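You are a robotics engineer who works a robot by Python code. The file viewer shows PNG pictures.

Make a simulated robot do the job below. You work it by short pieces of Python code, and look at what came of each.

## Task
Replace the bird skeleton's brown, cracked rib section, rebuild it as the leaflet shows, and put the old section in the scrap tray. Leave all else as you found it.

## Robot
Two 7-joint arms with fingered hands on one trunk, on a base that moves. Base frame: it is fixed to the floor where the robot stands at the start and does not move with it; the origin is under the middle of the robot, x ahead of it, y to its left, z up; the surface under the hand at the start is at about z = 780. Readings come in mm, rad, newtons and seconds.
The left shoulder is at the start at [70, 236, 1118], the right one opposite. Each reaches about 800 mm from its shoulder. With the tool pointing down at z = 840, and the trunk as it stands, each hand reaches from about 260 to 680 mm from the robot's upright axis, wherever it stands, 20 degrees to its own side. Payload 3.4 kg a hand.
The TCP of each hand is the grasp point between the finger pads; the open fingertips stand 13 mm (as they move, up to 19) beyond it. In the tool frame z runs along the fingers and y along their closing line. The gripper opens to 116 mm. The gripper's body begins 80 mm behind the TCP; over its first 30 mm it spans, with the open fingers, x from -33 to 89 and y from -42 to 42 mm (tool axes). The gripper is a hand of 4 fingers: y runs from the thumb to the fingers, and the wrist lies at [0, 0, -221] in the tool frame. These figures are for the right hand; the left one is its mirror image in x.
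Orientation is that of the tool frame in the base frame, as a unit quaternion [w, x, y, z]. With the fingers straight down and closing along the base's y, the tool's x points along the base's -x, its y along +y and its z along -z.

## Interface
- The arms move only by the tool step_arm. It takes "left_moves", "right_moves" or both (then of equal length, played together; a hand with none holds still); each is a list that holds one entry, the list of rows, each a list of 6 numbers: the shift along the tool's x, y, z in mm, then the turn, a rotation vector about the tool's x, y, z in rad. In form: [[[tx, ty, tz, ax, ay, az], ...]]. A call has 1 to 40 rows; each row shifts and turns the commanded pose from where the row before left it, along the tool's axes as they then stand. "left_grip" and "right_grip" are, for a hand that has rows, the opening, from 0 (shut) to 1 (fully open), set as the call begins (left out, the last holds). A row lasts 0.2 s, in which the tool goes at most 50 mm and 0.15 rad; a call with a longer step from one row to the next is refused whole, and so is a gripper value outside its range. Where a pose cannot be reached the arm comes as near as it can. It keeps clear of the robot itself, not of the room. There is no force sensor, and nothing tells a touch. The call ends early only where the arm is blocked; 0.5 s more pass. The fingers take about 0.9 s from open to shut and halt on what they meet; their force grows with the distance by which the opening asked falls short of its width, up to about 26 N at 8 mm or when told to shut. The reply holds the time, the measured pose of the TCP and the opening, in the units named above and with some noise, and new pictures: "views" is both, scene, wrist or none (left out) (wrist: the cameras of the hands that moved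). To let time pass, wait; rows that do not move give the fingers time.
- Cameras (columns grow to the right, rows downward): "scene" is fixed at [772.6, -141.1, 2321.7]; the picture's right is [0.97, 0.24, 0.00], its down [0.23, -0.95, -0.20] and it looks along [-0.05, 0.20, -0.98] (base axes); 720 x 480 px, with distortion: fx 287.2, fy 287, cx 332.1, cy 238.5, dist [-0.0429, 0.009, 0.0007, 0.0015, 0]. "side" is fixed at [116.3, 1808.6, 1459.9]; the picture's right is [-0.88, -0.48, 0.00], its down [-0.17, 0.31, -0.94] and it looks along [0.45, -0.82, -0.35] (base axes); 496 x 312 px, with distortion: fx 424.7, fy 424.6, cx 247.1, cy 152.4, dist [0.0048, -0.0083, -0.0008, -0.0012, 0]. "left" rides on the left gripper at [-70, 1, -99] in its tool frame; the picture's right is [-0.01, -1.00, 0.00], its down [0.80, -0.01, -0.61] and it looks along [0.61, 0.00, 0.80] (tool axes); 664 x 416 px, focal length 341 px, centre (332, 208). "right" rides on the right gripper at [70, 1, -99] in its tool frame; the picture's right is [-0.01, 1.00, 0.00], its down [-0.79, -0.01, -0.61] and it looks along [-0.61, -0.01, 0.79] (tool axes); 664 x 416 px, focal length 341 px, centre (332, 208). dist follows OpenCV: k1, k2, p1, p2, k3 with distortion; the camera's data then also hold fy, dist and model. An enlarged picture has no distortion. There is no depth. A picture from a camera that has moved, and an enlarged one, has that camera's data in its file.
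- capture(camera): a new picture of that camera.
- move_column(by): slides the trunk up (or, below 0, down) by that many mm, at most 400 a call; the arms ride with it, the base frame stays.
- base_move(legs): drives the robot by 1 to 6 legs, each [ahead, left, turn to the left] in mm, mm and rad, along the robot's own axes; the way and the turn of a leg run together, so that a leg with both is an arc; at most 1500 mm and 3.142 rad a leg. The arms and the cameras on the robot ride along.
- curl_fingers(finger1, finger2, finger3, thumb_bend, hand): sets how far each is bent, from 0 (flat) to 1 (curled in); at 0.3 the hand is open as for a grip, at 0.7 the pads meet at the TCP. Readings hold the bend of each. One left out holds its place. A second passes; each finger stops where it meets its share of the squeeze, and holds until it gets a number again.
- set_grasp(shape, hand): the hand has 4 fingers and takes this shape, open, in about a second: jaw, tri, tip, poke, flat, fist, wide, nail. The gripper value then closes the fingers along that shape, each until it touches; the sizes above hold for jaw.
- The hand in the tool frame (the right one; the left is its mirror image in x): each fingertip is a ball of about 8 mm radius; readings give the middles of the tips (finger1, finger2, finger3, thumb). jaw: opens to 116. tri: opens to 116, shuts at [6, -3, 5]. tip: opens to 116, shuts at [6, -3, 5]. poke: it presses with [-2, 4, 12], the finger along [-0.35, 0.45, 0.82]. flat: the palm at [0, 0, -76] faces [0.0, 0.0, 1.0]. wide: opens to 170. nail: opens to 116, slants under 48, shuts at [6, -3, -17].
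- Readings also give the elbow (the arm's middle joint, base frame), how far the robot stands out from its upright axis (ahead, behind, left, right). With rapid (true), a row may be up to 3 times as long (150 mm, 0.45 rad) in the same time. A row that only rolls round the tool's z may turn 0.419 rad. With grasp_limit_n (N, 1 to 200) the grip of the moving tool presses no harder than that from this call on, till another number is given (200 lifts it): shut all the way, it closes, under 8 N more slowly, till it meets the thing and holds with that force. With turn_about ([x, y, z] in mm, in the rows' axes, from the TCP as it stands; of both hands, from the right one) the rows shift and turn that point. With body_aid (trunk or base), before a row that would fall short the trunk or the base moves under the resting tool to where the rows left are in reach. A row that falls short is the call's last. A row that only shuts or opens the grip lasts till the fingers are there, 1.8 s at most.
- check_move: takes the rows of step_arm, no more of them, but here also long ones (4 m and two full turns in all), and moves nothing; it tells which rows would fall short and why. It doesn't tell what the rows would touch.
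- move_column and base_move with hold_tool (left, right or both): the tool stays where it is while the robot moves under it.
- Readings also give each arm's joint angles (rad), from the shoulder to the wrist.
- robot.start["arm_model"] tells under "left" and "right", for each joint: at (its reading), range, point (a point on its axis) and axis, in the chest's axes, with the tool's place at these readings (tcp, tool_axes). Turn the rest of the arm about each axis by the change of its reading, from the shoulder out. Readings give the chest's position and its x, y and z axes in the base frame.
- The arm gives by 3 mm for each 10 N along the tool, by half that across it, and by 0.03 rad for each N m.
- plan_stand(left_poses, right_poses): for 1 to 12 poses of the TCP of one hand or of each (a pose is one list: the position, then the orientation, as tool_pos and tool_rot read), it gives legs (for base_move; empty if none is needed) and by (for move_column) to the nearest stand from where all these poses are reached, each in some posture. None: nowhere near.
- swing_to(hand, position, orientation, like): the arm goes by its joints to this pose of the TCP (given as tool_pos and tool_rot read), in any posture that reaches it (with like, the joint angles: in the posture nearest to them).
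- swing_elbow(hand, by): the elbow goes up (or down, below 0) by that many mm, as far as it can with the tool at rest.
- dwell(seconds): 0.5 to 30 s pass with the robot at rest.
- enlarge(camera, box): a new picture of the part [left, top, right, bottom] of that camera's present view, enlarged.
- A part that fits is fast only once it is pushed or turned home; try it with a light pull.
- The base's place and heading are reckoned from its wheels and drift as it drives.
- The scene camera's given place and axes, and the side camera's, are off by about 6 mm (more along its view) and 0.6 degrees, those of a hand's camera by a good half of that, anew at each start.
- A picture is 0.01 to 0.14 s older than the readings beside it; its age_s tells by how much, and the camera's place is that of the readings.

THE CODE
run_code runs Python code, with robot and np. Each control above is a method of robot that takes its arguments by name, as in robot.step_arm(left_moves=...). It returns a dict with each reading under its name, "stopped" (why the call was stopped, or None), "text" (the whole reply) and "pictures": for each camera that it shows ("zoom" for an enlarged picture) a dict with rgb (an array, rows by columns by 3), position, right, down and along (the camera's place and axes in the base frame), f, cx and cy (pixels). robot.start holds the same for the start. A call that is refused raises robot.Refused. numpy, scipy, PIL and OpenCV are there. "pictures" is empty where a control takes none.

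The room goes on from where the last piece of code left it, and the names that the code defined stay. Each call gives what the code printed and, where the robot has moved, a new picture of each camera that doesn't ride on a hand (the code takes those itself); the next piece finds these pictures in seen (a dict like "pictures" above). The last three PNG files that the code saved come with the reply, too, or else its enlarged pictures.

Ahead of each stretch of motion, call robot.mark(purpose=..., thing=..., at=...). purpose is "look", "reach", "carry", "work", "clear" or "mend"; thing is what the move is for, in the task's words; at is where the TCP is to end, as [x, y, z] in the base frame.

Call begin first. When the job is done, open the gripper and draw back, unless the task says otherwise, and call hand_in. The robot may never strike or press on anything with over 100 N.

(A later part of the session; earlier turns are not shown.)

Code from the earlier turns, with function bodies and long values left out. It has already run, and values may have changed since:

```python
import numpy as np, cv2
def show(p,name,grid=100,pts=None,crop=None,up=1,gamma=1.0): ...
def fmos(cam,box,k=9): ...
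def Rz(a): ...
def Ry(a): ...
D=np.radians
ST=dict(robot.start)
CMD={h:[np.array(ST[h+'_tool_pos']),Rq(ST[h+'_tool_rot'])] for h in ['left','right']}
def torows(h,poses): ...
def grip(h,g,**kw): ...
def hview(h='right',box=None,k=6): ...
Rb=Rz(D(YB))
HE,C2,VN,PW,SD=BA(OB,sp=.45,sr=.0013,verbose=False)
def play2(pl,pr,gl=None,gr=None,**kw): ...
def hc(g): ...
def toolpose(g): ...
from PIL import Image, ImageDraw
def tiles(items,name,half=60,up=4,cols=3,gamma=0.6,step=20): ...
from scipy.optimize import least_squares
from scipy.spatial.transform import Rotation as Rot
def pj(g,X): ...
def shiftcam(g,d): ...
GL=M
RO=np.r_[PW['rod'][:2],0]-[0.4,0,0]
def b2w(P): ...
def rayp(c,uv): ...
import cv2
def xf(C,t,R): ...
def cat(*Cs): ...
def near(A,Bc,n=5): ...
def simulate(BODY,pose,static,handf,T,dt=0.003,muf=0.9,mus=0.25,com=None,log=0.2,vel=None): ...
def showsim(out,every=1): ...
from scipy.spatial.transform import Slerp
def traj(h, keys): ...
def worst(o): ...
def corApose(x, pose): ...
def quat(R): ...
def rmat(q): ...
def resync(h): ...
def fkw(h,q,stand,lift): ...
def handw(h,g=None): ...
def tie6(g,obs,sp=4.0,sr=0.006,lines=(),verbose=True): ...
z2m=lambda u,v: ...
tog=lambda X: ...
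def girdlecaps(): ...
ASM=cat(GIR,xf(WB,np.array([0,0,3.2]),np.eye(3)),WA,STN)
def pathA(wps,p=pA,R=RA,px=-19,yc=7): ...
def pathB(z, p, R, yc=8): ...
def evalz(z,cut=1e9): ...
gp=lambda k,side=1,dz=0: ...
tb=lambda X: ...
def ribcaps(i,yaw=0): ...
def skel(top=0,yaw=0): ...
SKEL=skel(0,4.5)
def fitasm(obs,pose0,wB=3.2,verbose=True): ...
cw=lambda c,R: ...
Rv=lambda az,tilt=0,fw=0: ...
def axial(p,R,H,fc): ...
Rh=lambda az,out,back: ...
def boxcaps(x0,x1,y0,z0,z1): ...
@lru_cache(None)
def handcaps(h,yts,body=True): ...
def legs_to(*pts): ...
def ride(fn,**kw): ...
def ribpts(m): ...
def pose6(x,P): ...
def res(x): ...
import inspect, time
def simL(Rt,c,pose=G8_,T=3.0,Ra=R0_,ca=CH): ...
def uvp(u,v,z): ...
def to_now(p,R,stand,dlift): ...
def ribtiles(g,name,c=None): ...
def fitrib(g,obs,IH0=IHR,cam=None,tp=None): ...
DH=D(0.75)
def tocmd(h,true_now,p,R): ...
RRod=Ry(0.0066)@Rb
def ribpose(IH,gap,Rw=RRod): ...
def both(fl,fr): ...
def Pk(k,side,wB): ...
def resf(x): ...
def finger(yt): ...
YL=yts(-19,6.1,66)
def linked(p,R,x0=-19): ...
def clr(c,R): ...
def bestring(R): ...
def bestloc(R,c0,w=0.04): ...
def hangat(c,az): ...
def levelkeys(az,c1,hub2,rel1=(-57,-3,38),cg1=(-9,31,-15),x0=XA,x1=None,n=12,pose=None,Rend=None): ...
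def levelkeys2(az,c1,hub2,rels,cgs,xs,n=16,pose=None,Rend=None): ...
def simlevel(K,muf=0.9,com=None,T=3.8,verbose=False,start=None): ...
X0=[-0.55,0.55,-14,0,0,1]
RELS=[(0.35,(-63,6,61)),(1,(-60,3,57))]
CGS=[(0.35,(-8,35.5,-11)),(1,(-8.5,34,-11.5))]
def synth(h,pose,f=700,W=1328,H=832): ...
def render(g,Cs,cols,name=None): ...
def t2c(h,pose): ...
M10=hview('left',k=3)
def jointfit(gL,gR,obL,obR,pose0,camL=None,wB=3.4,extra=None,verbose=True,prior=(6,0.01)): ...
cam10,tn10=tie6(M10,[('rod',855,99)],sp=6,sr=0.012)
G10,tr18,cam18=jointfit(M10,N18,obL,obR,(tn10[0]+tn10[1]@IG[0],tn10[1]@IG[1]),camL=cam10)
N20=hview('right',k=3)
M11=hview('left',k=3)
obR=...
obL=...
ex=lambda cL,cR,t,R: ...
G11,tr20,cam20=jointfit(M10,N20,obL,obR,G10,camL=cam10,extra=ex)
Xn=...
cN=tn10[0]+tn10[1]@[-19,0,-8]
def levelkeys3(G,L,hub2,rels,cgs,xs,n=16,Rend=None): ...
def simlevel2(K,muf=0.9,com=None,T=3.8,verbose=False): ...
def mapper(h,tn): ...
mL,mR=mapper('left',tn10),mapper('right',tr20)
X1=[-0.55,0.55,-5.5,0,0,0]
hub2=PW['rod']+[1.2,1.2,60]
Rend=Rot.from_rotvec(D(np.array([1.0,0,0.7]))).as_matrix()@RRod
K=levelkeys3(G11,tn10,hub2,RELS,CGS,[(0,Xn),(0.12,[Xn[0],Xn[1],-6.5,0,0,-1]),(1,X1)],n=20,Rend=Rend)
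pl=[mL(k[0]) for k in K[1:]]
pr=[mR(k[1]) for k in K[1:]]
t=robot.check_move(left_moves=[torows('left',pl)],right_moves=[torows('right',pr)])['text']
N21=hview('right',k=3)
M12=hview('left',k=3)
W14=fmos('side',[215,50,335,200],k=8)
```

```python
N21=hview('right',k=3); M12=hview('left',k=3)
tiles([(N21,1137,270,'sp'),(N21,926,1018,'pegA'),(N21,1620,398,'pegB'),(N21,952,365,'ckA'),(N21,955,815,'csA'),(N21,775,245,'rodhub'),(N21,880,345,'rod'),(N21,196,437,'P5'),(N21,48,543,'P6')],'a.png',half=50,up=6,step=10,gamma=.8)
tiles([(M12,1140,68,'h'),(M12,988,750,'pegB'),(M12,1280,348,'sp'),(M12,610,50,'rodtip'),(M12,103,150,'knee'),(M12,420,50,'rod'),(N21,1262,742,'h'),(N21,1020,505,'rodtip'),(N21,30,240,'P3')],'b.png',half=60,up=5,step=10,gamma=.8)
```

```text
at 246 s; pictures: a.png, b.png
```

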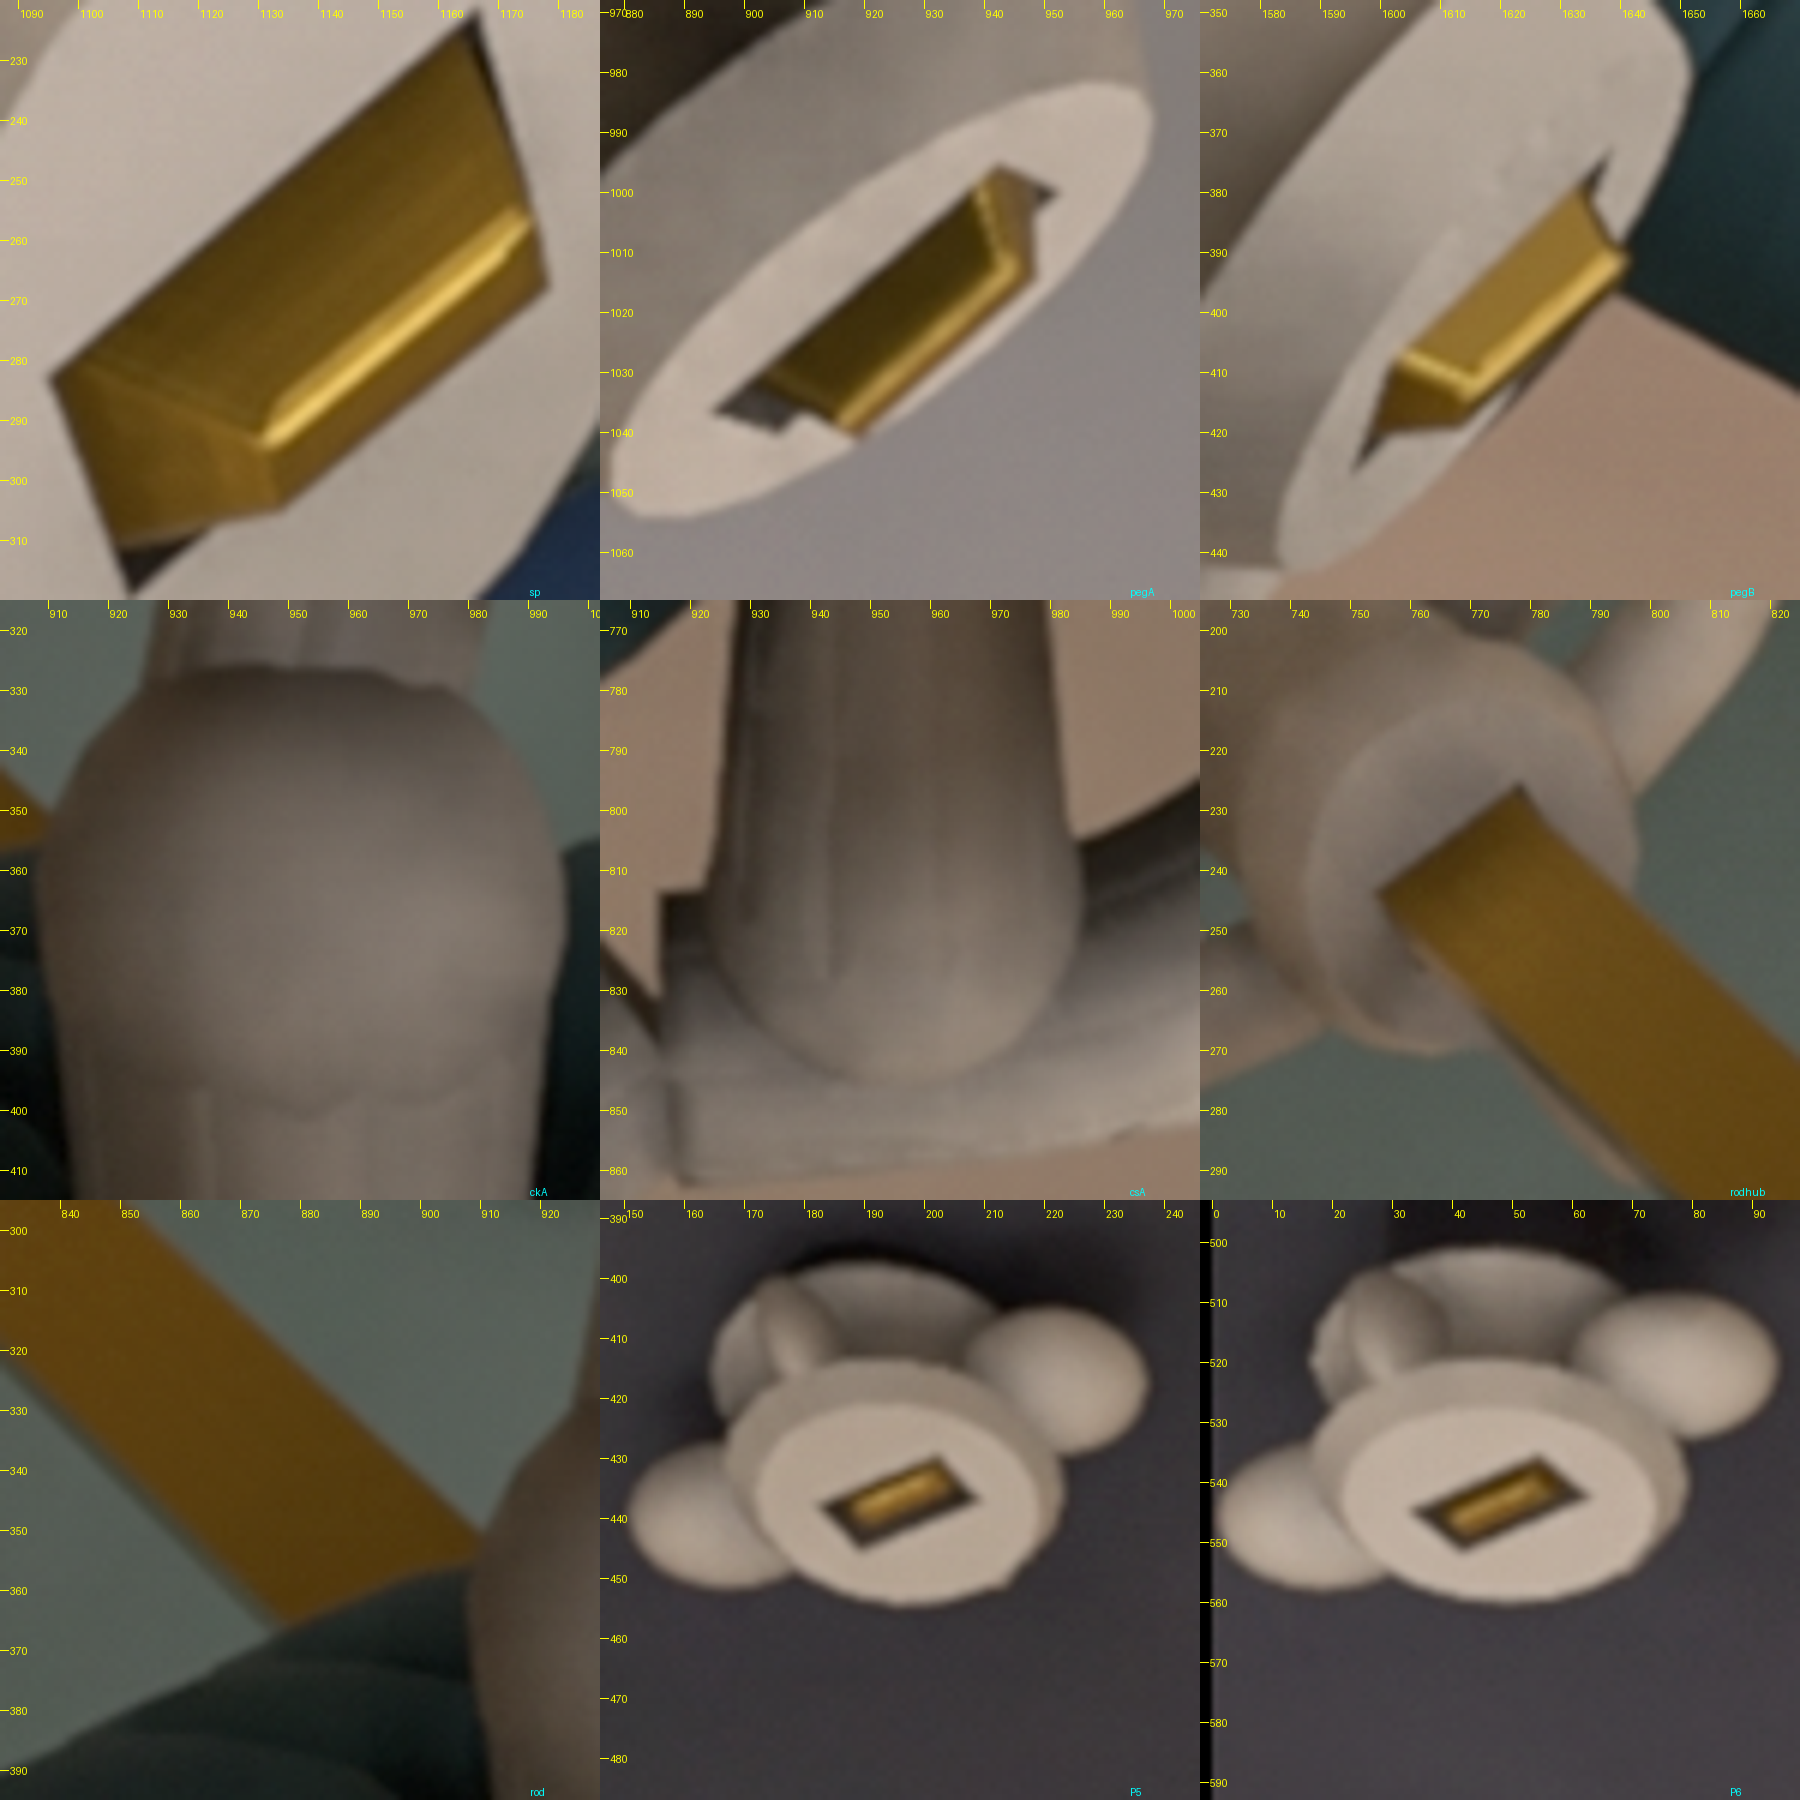

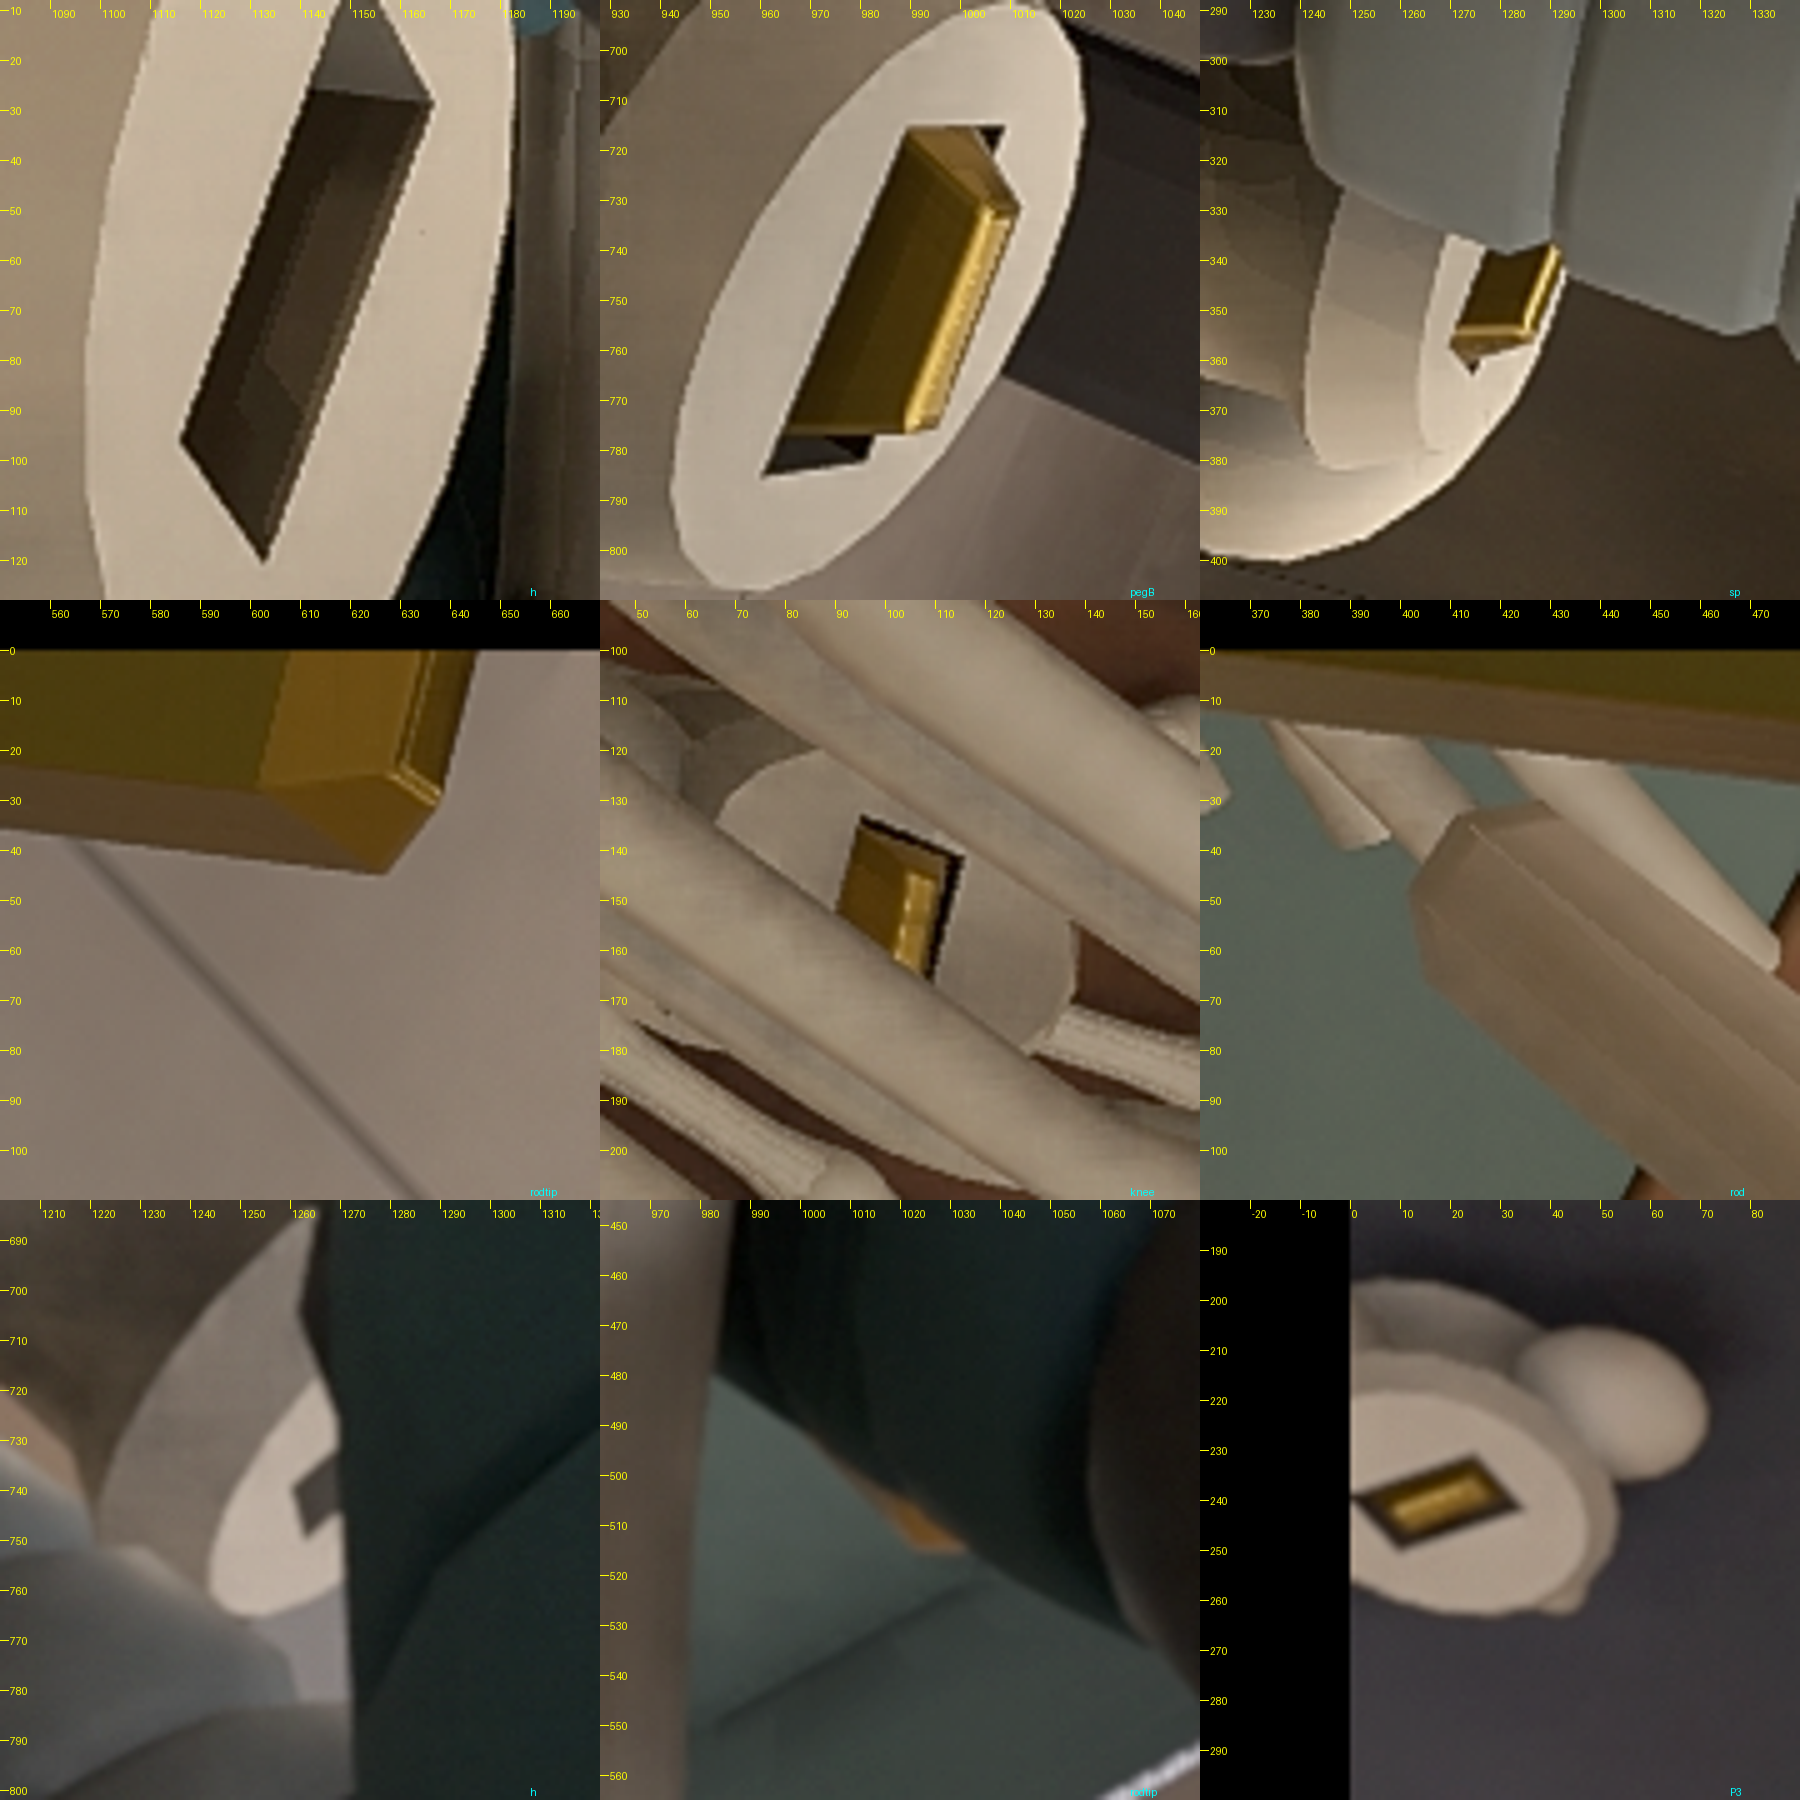

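```python
TIPW=lambda d:PW['rod']+RRod@np.array(d,float)
def bundle(gL,gR,obL,obR,wL,wR,pose0,lnL=(),lnR=(),verbose=True):
    cL0,cR0=hc(gL),hc(gR); SOFT=('HD','UE','RE','RW','UW','HJ','HT','TIP','KC','KL','st','sk')
    def res(x):
        t=pose0[0]+x[:3]; R=Rot.from_rotvec(x[3:6]).as_matrix()@pose0[1]; r=[]
        for cam,ob,w,ln in ((shiftcam(cL0,x[6:12]),obL,wL,lnL),(shiftcam(cR0,x[12:18]),obR,wR,lnR)):
            for k,side,uv in ob:
                X=t+R@(Pk(k,side,0) if isinstance(k,str) else np.array(k,float)); sg=(2.5 if (isinstance(k,str) and k in SOFT) else (0.35 if isinstance(k,str) else 0.2))*cam['f']/np.linalg.norm(X-cam['position'])
                r+=list((pj(cam,X)-uv)/sg)
            for X,uv,sg in w:
                X=PW[X] if isinstance(X,str) else X; r+=list((pj(cam,X)-uv)/(sg*cam['f']/np.linalg.norm(X-cam['position'])))
            for d,uv in ln:
                a,b=TIPW(d),TIPW(np.array(d)-[0,0,100]); n=np.cross(rayp(cam,uv),b-a); r.append((a-cam['position'])@n/np.linalg.norm(n)/0.2)
        return np.r_[r,(x[6:9]-[0,7,0])/[4,4,1.5],(x[9:12]-[0,0,.008])/[.004,.004,.008],(x[12:15]-[0,7,-1])/[4,4,1.5],(x[15:18]-[0,0,.012])/[.004,.004,.008]]
    s=least_squares(res,np.r_[np.zeros(7),7,np.zeros(5),7,np.zeros(4)],x_scale='jac',loss='soft_l1'); x=s.x
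    t=pose0[0]+x[:3]; R=Rot.from_rotvec(x[3:6]).as_matrix()@pose0[1]; out=[]
    for g,c,d in ((gL,cL0,x[6:12]),(gR,cR0,x[12:18])):
        p,Q=toolpose(g); Qd=Rot.from_rotvec(d[3:]).as_matrix(); out.append((c['position']+d[:3]+Qd@(p-c['position']),Qd@Q))
    C=np.linalg.inv(s.jac.T@s.jac); hb=t+R@[0,0,-20]
    if verbose:
        print('hub bottom - tip (rod axes)',(RRod.T@(hb-PW['rod'])).round(2),'+-',np.sqrt(np.diag(C)[:3]).round(2),'tilt/yaw',np.degrees(Rot.from_matrix(RRod.T@R).as_rotvec()).round(2))
        print('shifts L',x[6:9].round(1),np.degrees(x[9:12]).round(2),'R',x[12:15].round(1),np.degrees(x[15:18]).round(2),'\nres',s.fun.round(1))
    return (t,R),out[0],out[1],shiftcam(cL0,x[6:12]),shiftcam(cR0,x[12:18])
obR=[('sp',1,(1154,280.4)),('stop',1,(1137.7,270)),('wt',-1,(923.7,1018)),('peg',-1,(932,1026)),('wt',1,(1617,400)),('peg',1,(1627,403.5)),('ck',-1,(952,365)),('cs',-1,(954.5,815)),((-2,-3.8,0),1,(1260,740)),((2,-3.8,0),1,(1263,749.5))]
obL=[((2,3.8,0),1,(1116,96)),((-2,3.8,0),1,(1132.5,120.5)),((-2,-3.8,0),1,(1167,28.5)),('wt',1,(985,749.3)),('peg',1,(1000,754)),(GL['sp']+[0,2.5,0],1,(1285.5,355))]
wR=[(b2w([-2.3,0,1012.5]),(766.5,234.5),0.4),(TIPW([1.75,-3.5,-2]),(1023.5,515),0.4),('P5',(196,436.5),0.7),('P6',(48,543.5),0.7),('P3',(17.5,240),0.7)]
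kneeL=b2w((Rb.T@(PW['kneeR']-RO))*[1,-1,1])
wL=[(TIPW([0,2.5,0]),(633.5,27),0.25),(TIPW([1.75,3.5,-2]),(602,28.5),0.3),(TIPW([-1.75,3.5,-2]),(627,44.5),0.3),(kneeL,(104,154),2.0)]
G12,tl12,tr21,cL12,cR21=bundle(M12,N21,obL,obR,wL,wR,K[-1][2],lnL=[((-1.75,3.5,0),(420,19.5))],lnR=[((-1.75,3.5,0),(910,350)),((-1.75,-3.5,0),(878,366))])
W14=fmos('side',[255,80,300,140],k=18)
pts=[G12[0]+G12[1]@GL['peg'],G12[0]+G12[1]@GL['sp'],b2w([0,0,1012.5]),PW['rod']]
show(W14,'a.png',50,gamma=.8,pts=[pj(W14,X) for X in pts]); print([pj(W14,X).round(1) for X in pts])
```

```text
hub bottom - tip (rod axes) [-1.57 -0.23 38.48] +- [0.35 0.2  0.37] tilt/yaw [-2.42  2.53 -0.93]
shifts L [ 0.5  8.5 -1.3] [-0.1  -0.05  0.58] R [ 1.1  6.5 -0.3] [0.2  0.08 0.86] 
res [-0.6  0.2  0.4  0.3  0.2 -0.2  0.3  0.1 -0.   0.  -0.2 -0.1 -1.2  0.2  0.3 -0.8  0.7 -0.   0.8 -0.2 -0.  -0.1 -0.8  0.6  0.5  0.5 -0.  -0.3  0.   0.2  0.2
 -0.1  0.4 -0.1  0.5 -0.7  1.3  0.2 -0.7 -0.4  0.  -0.9 -0.5  0.4  0.6  0.2 -0.8 -0.5  0.5  0.7  0.3  0.5  0.   0.1  0.4 -0.9 -0.4 -0.2  0.3  0.3 -0.1  0.4
  0.9  0.3  0.4]
[array([153. , 144.6]), array([636.5, 142.4]), array([ 207. , 1003.9]), array([215.7, 400.5])]
at 246 s; pictures: a.png
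```

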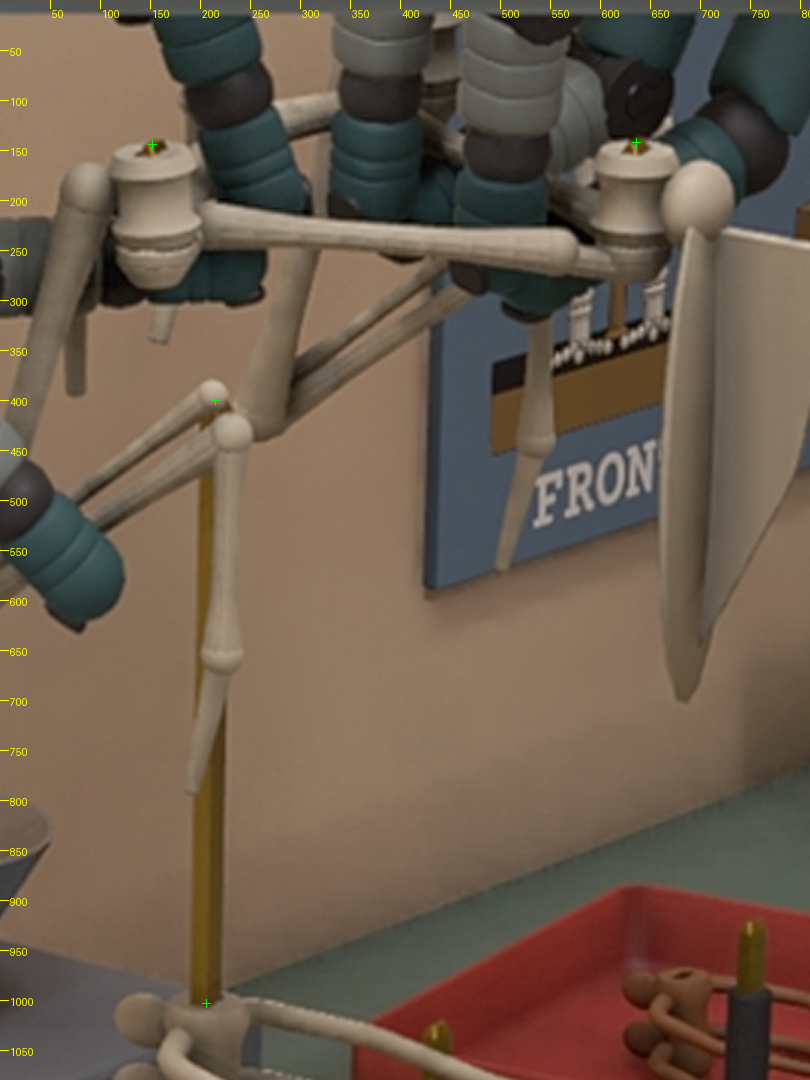

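```python
def rigid2(G,hb_target,R_target,prof):
    """poses of both hands that take the girdle from G to the target; prof: list of (share of trim, share of height)"""
    hb=G[0]+G[1]@[0,0,-20]; rv=Rot.from_matrix(R_target@G[1].T).as_rotvec(); d=np.array(hb_target)-hb; Qh=Rz(-DH); out={'left':[],'right':[]}
    for h,tn in (('left',TN['left']),('right',TN['right'])):
        for a,b in prof:
            Q=Rot.from_rotvec(rv*a).as_matrix(); p=hb+Q@(tn[0]-hb)+d*[a,a,b]
            out[h].append((CMD[h][0]+Qh@(p-tn[0]),Qh@Q@Qh.T@CMD[h][1]))
    return out['left'],out['right']
TN=dict(left=tl12,right=tr21)
RG=RRod@Ry(D(0.7))
ss=lambda n:[(lambda f:f*f*(3-2*f))(i/n) for i in range(1,n+1)]
pl,pr=rigid2(G12,PW['rod']+[0,0,5],RG,[(min(1,s*1.4),s) for s in ss(7)])
robot.mark(purpose='carry',thing='shoulder piece with wings and breastbone',at=[float(x) for x in pr[-1][0]])
play2(pl,pr); time.sleep(0.3)
N22=hview('right',k=3); M13=hview('left',k=3)
Image.fromarray(np.vstack([np.array(show(N22,None,100,gamma=.8)),np.array(show(M13,None,100,gamma=.8))])).resize((1500,1880)).save('c.png')
tiles([(N22,1137,270,'sp'),(N22,926,1018,'pegA'),(N22,1620,398,'pegB'),(N22,952,365,'ckA'),(N22,955,815,'csA'),(N22,1262,742,'h'),(M13,1140,68,'h'),(M13,988,750,'pegB'),(M13,1280,348,'sp')],'a.png',half=60,up=5,step=10,gamma=.8)
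```

```text
left t 248.2 pos [ 697.2  609.9 1140.7] off [ 3.83 -4.15 -0.78] rot(mrad) [-2.12 -1.1  -3.61] gap 0.0 q [1.489, 0.613, -1.604, 1.286, -0.675, 1.534, -1.66]
right t 248.2 pos [ 685.7  542.6 1129.8] off [ 3.66 -0.67 -0.97] rot(mrad) [ 2.21  1.71 -6.76] gap 0.2 q [1.66, 0.75, -1.714, 2.049, 1.48, -0.848, -0.066]
at 248 s; pictures: scene, side, c.png, a.png
```

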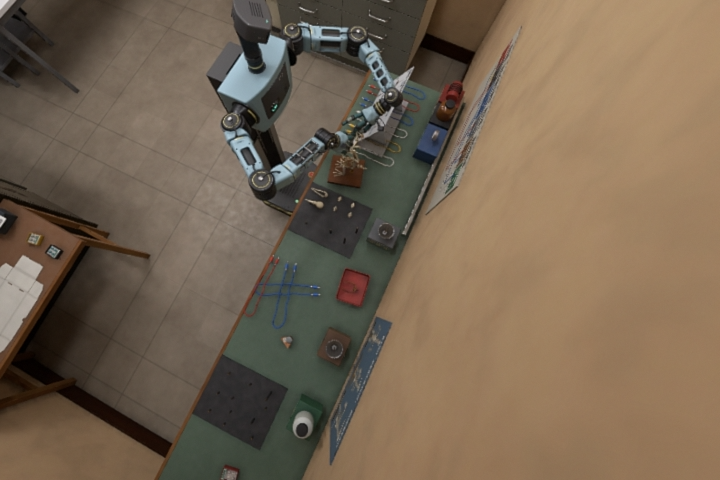

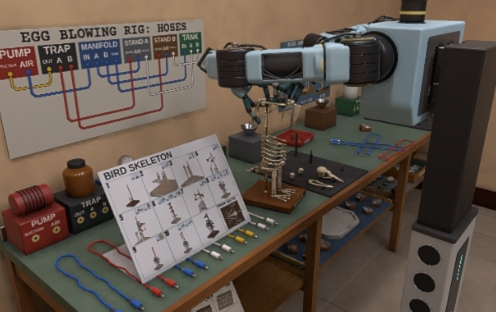

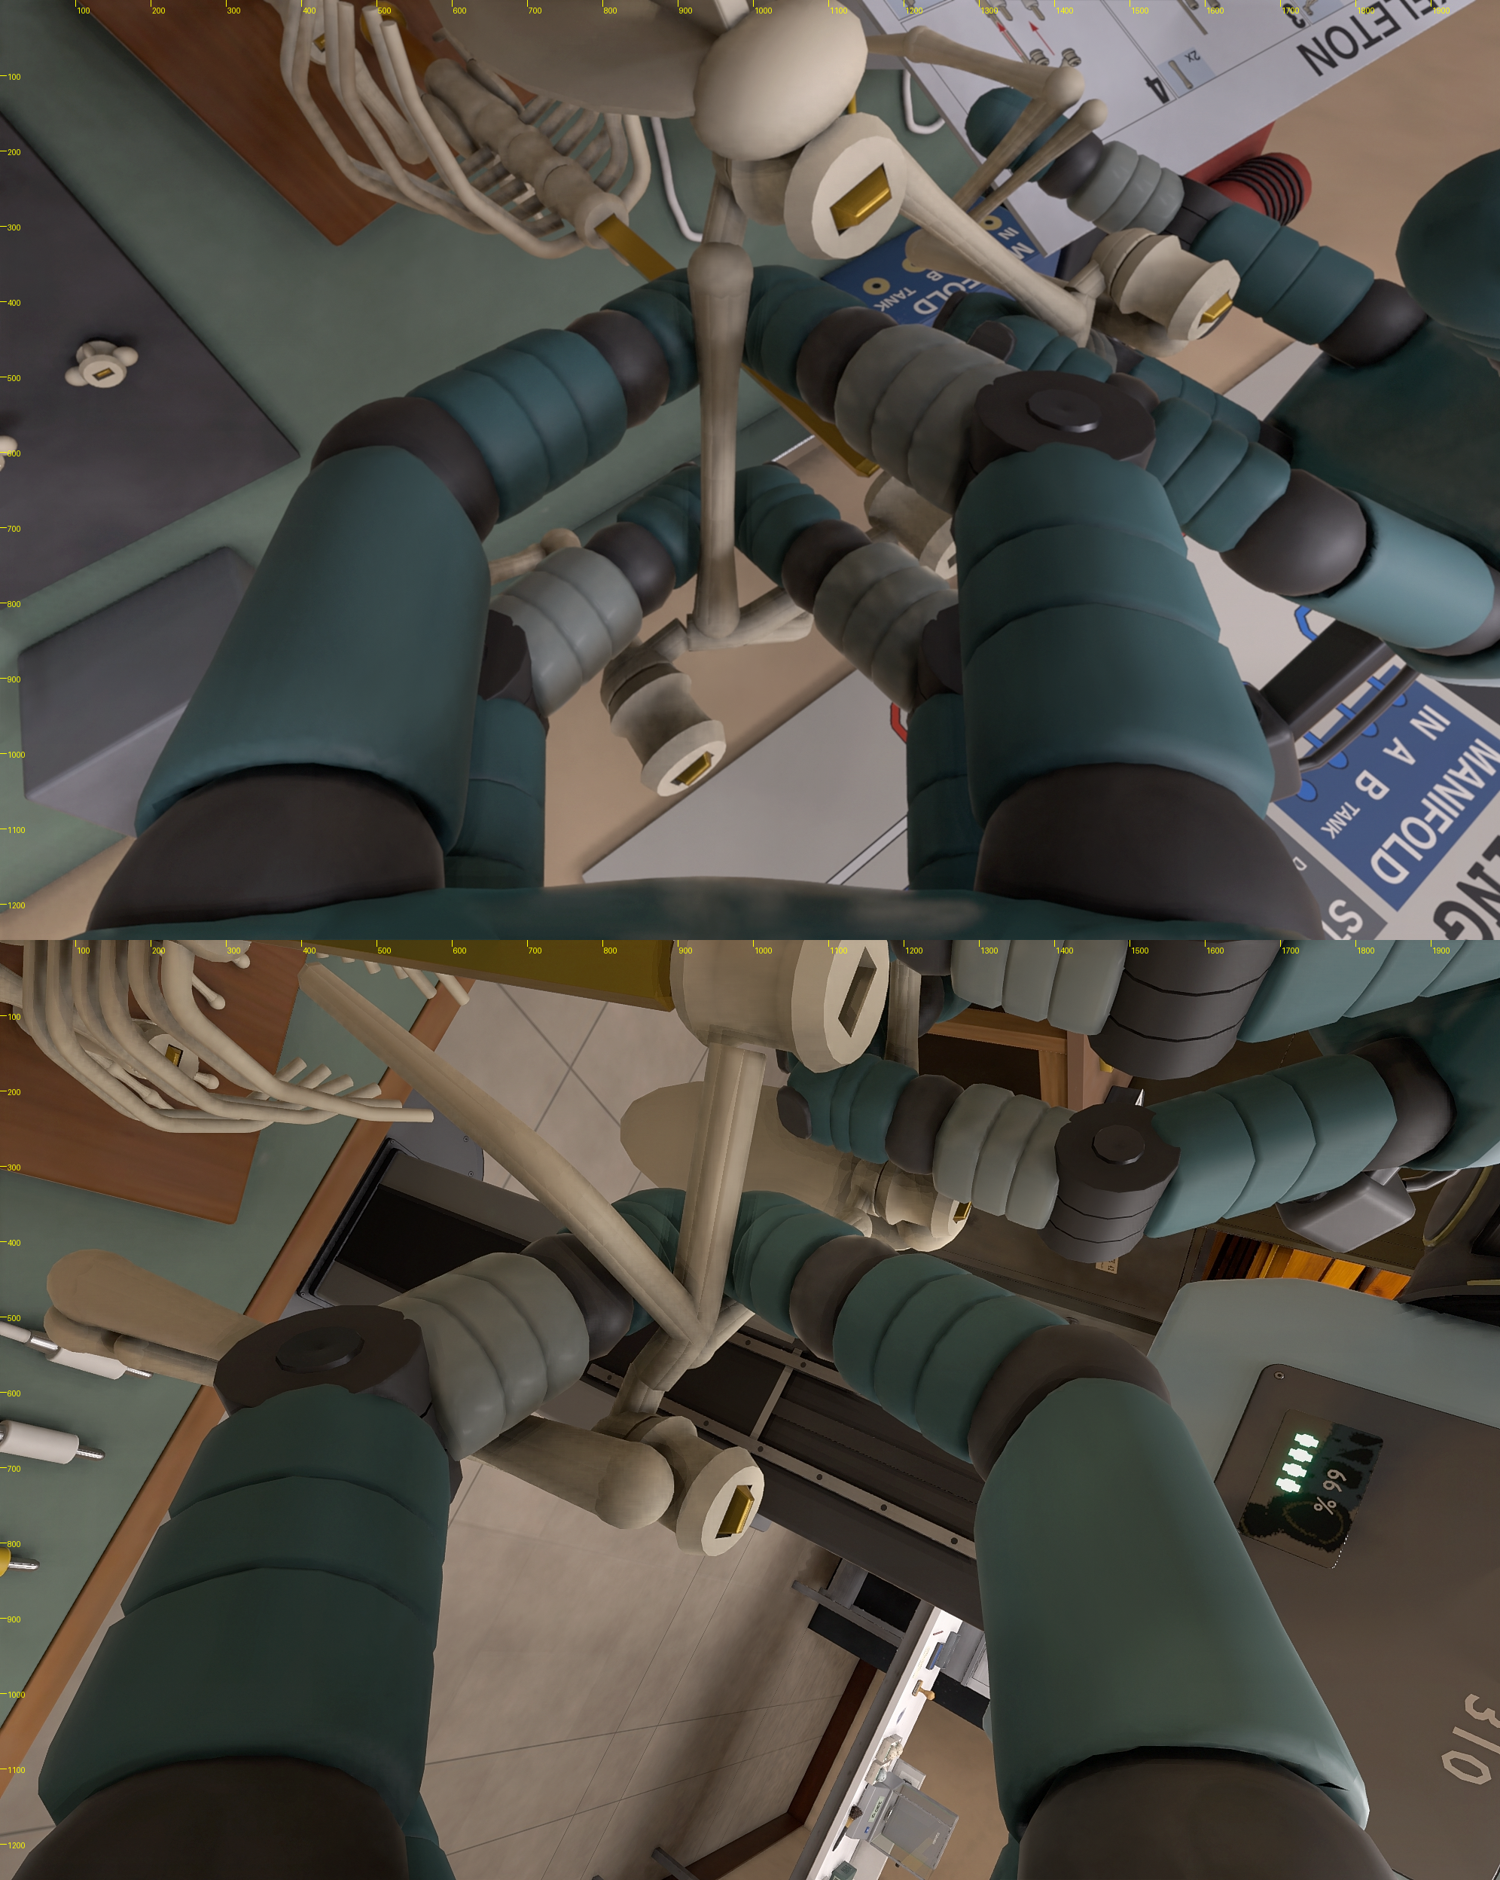

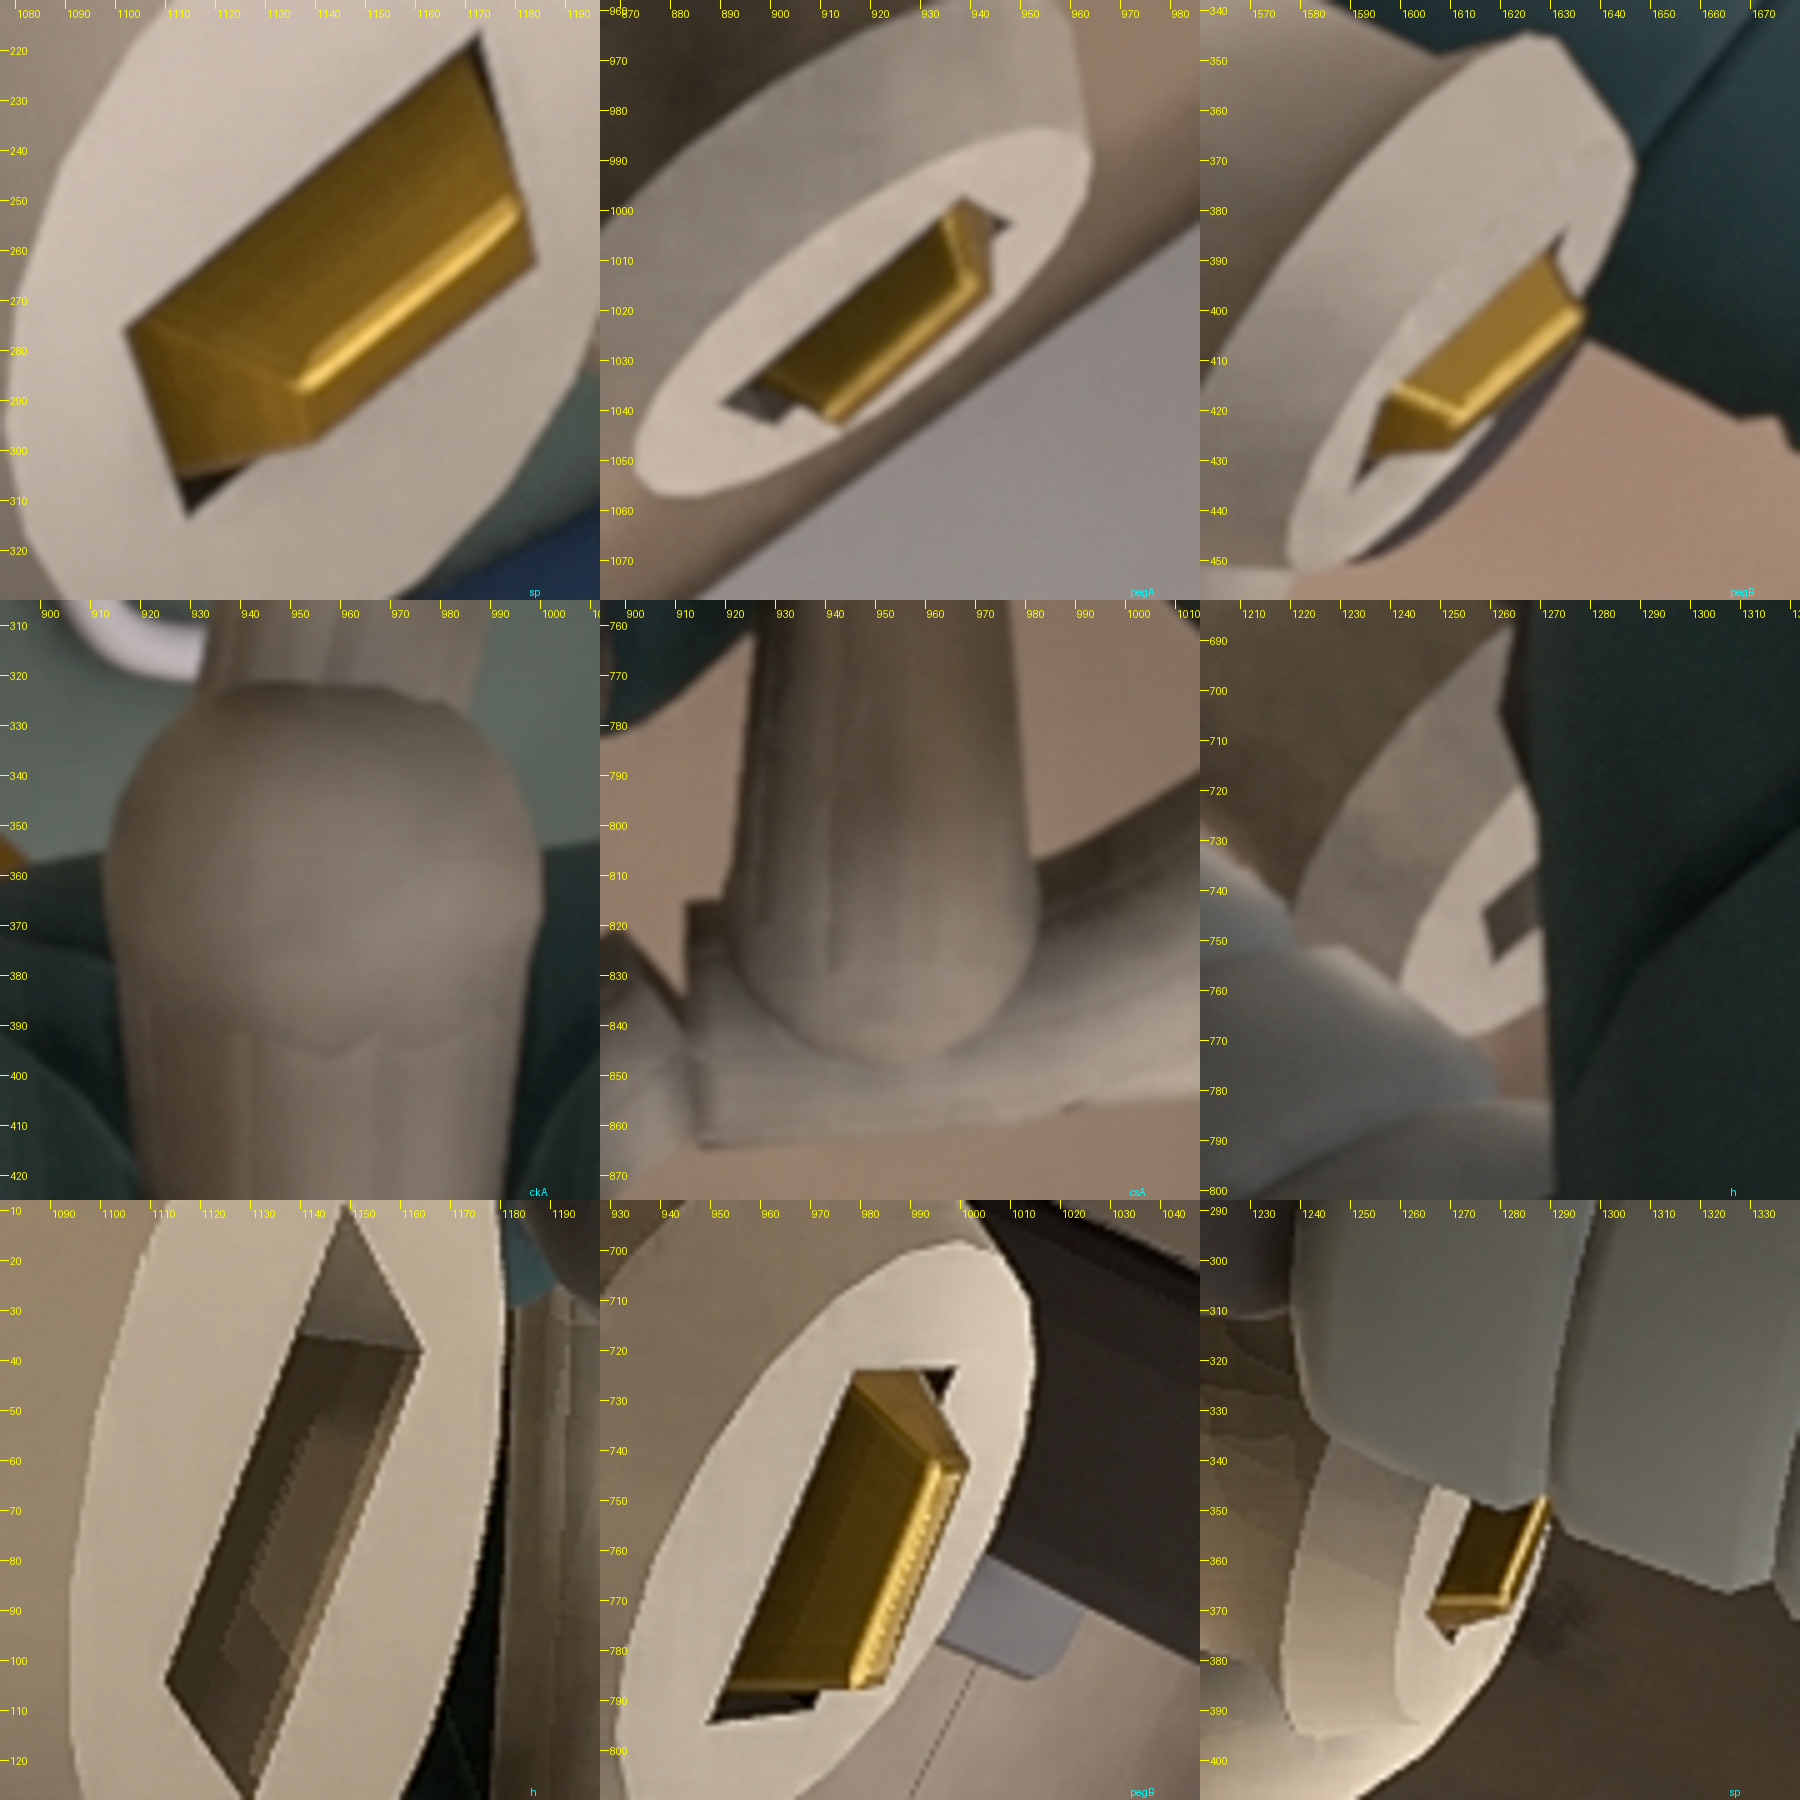

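```python
N22=hview('right',k=3); M13=hview('left',k=3)
def track(g0,g1,uv,half=22,srch=40):
    A=cv2.cvtColor(g0['rgb'],cv2.COLOR_RGB2GRAY).astype(np.float32); B=cv2.cvtColor(g1['rgb'],cv2.COLOR_RGB2GRAY).astype(np.float32)
    u,v=int(round(uv[0])),int(round(uv[1])); P=half+srch; A=np.pad(A,P,'edge'); B=np.pad(B,P,'edge')
    T=A[v+P-half:v+P+half,u+P-half:u+P+half]; S=B[v:v+2*P,u:u+2*P]; m=cv2.matchTemplate(S,T,cv2.TM_CCOEFF_NORMED); j,i=np.unravel_index(m.argmax(),m.shape)
    f=lambda a,b,c:0.5*(a-c)/(a-2*b+c+1e-9)
    di=f(m[j,i-1],m[j,i],m[j,i+1]) if 0<i<m.shape[1]-1 else 0; dj=f(m[j-1,i],m[j,i],m[j+1,i]) if 0<j<m.shape[0]-1 else 0
    return np.array([uv[0]+i+di-srch,uv[1]+j+dj-srch]),float(m[j,i])
def trackall(g0,g1,ob,**kw):
    out=[]
    for k,s,uv in ob:
        q,c=track(g0,g1,uv,half=(45 if isinstance(k,str) and k in('ck','cs','stop','sp') else (8 if (not isinstance(k,str) and g0['cam']=='right') else 22))); print(k,s,(q-uv).round(1),round(c,2))
        if c>0.8: out.append((k,s,tuple(q)))
    return out
obR2=trackall(N21,N22,obR); obL2=trackall(M12,M13,obL)
tiles([(N22,1150,615,'rodtip'),(N22,808,300,'rodhub'),(N22,138,495,'P5'),(M13,880,50,'rodtip'),(M13,232,153,'knee'),(M13,560,50,'rod')],'a.png',half=60,up=5,step=10,gamma=.7)
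```

```text
sp 1 [ 6.2 -5.7] 0.98
stop 1 [ 6.2 -5.8] 0.99
wt -1 [-4.2  1.9] 0.94
peg -1 [-4.2  2. ] 0.87
wt 1 [-3.9  9.1] 0.85
peg 1 [-3.5  8.6] 0.85
ck -1 [ 4.3 -1.6] 0.94
cs -1 [-2.5  1.9] 0.98
(-2, -3.8, 0) 1 [-2.2  4.7] 0.99
(2, -3.8, 0) 1 [-2.5  4.6] 0.9
(2, 3.8, 0) 1 [-3.1  8.6] 0.99
(-2, 3.8, 0) 1 [-3.   8.9] 0.99
(-2, -3.8, 0) 1 [-2.1  9.1] 0.99
wt 1 [-11.   10.9] 0.97
peg 1 [-10.2   9.6] 0.91
[-79.89   2.5   -7.06] 1 [-4.3 13.5] 0.94
at 248 s; pictures: a.png
```

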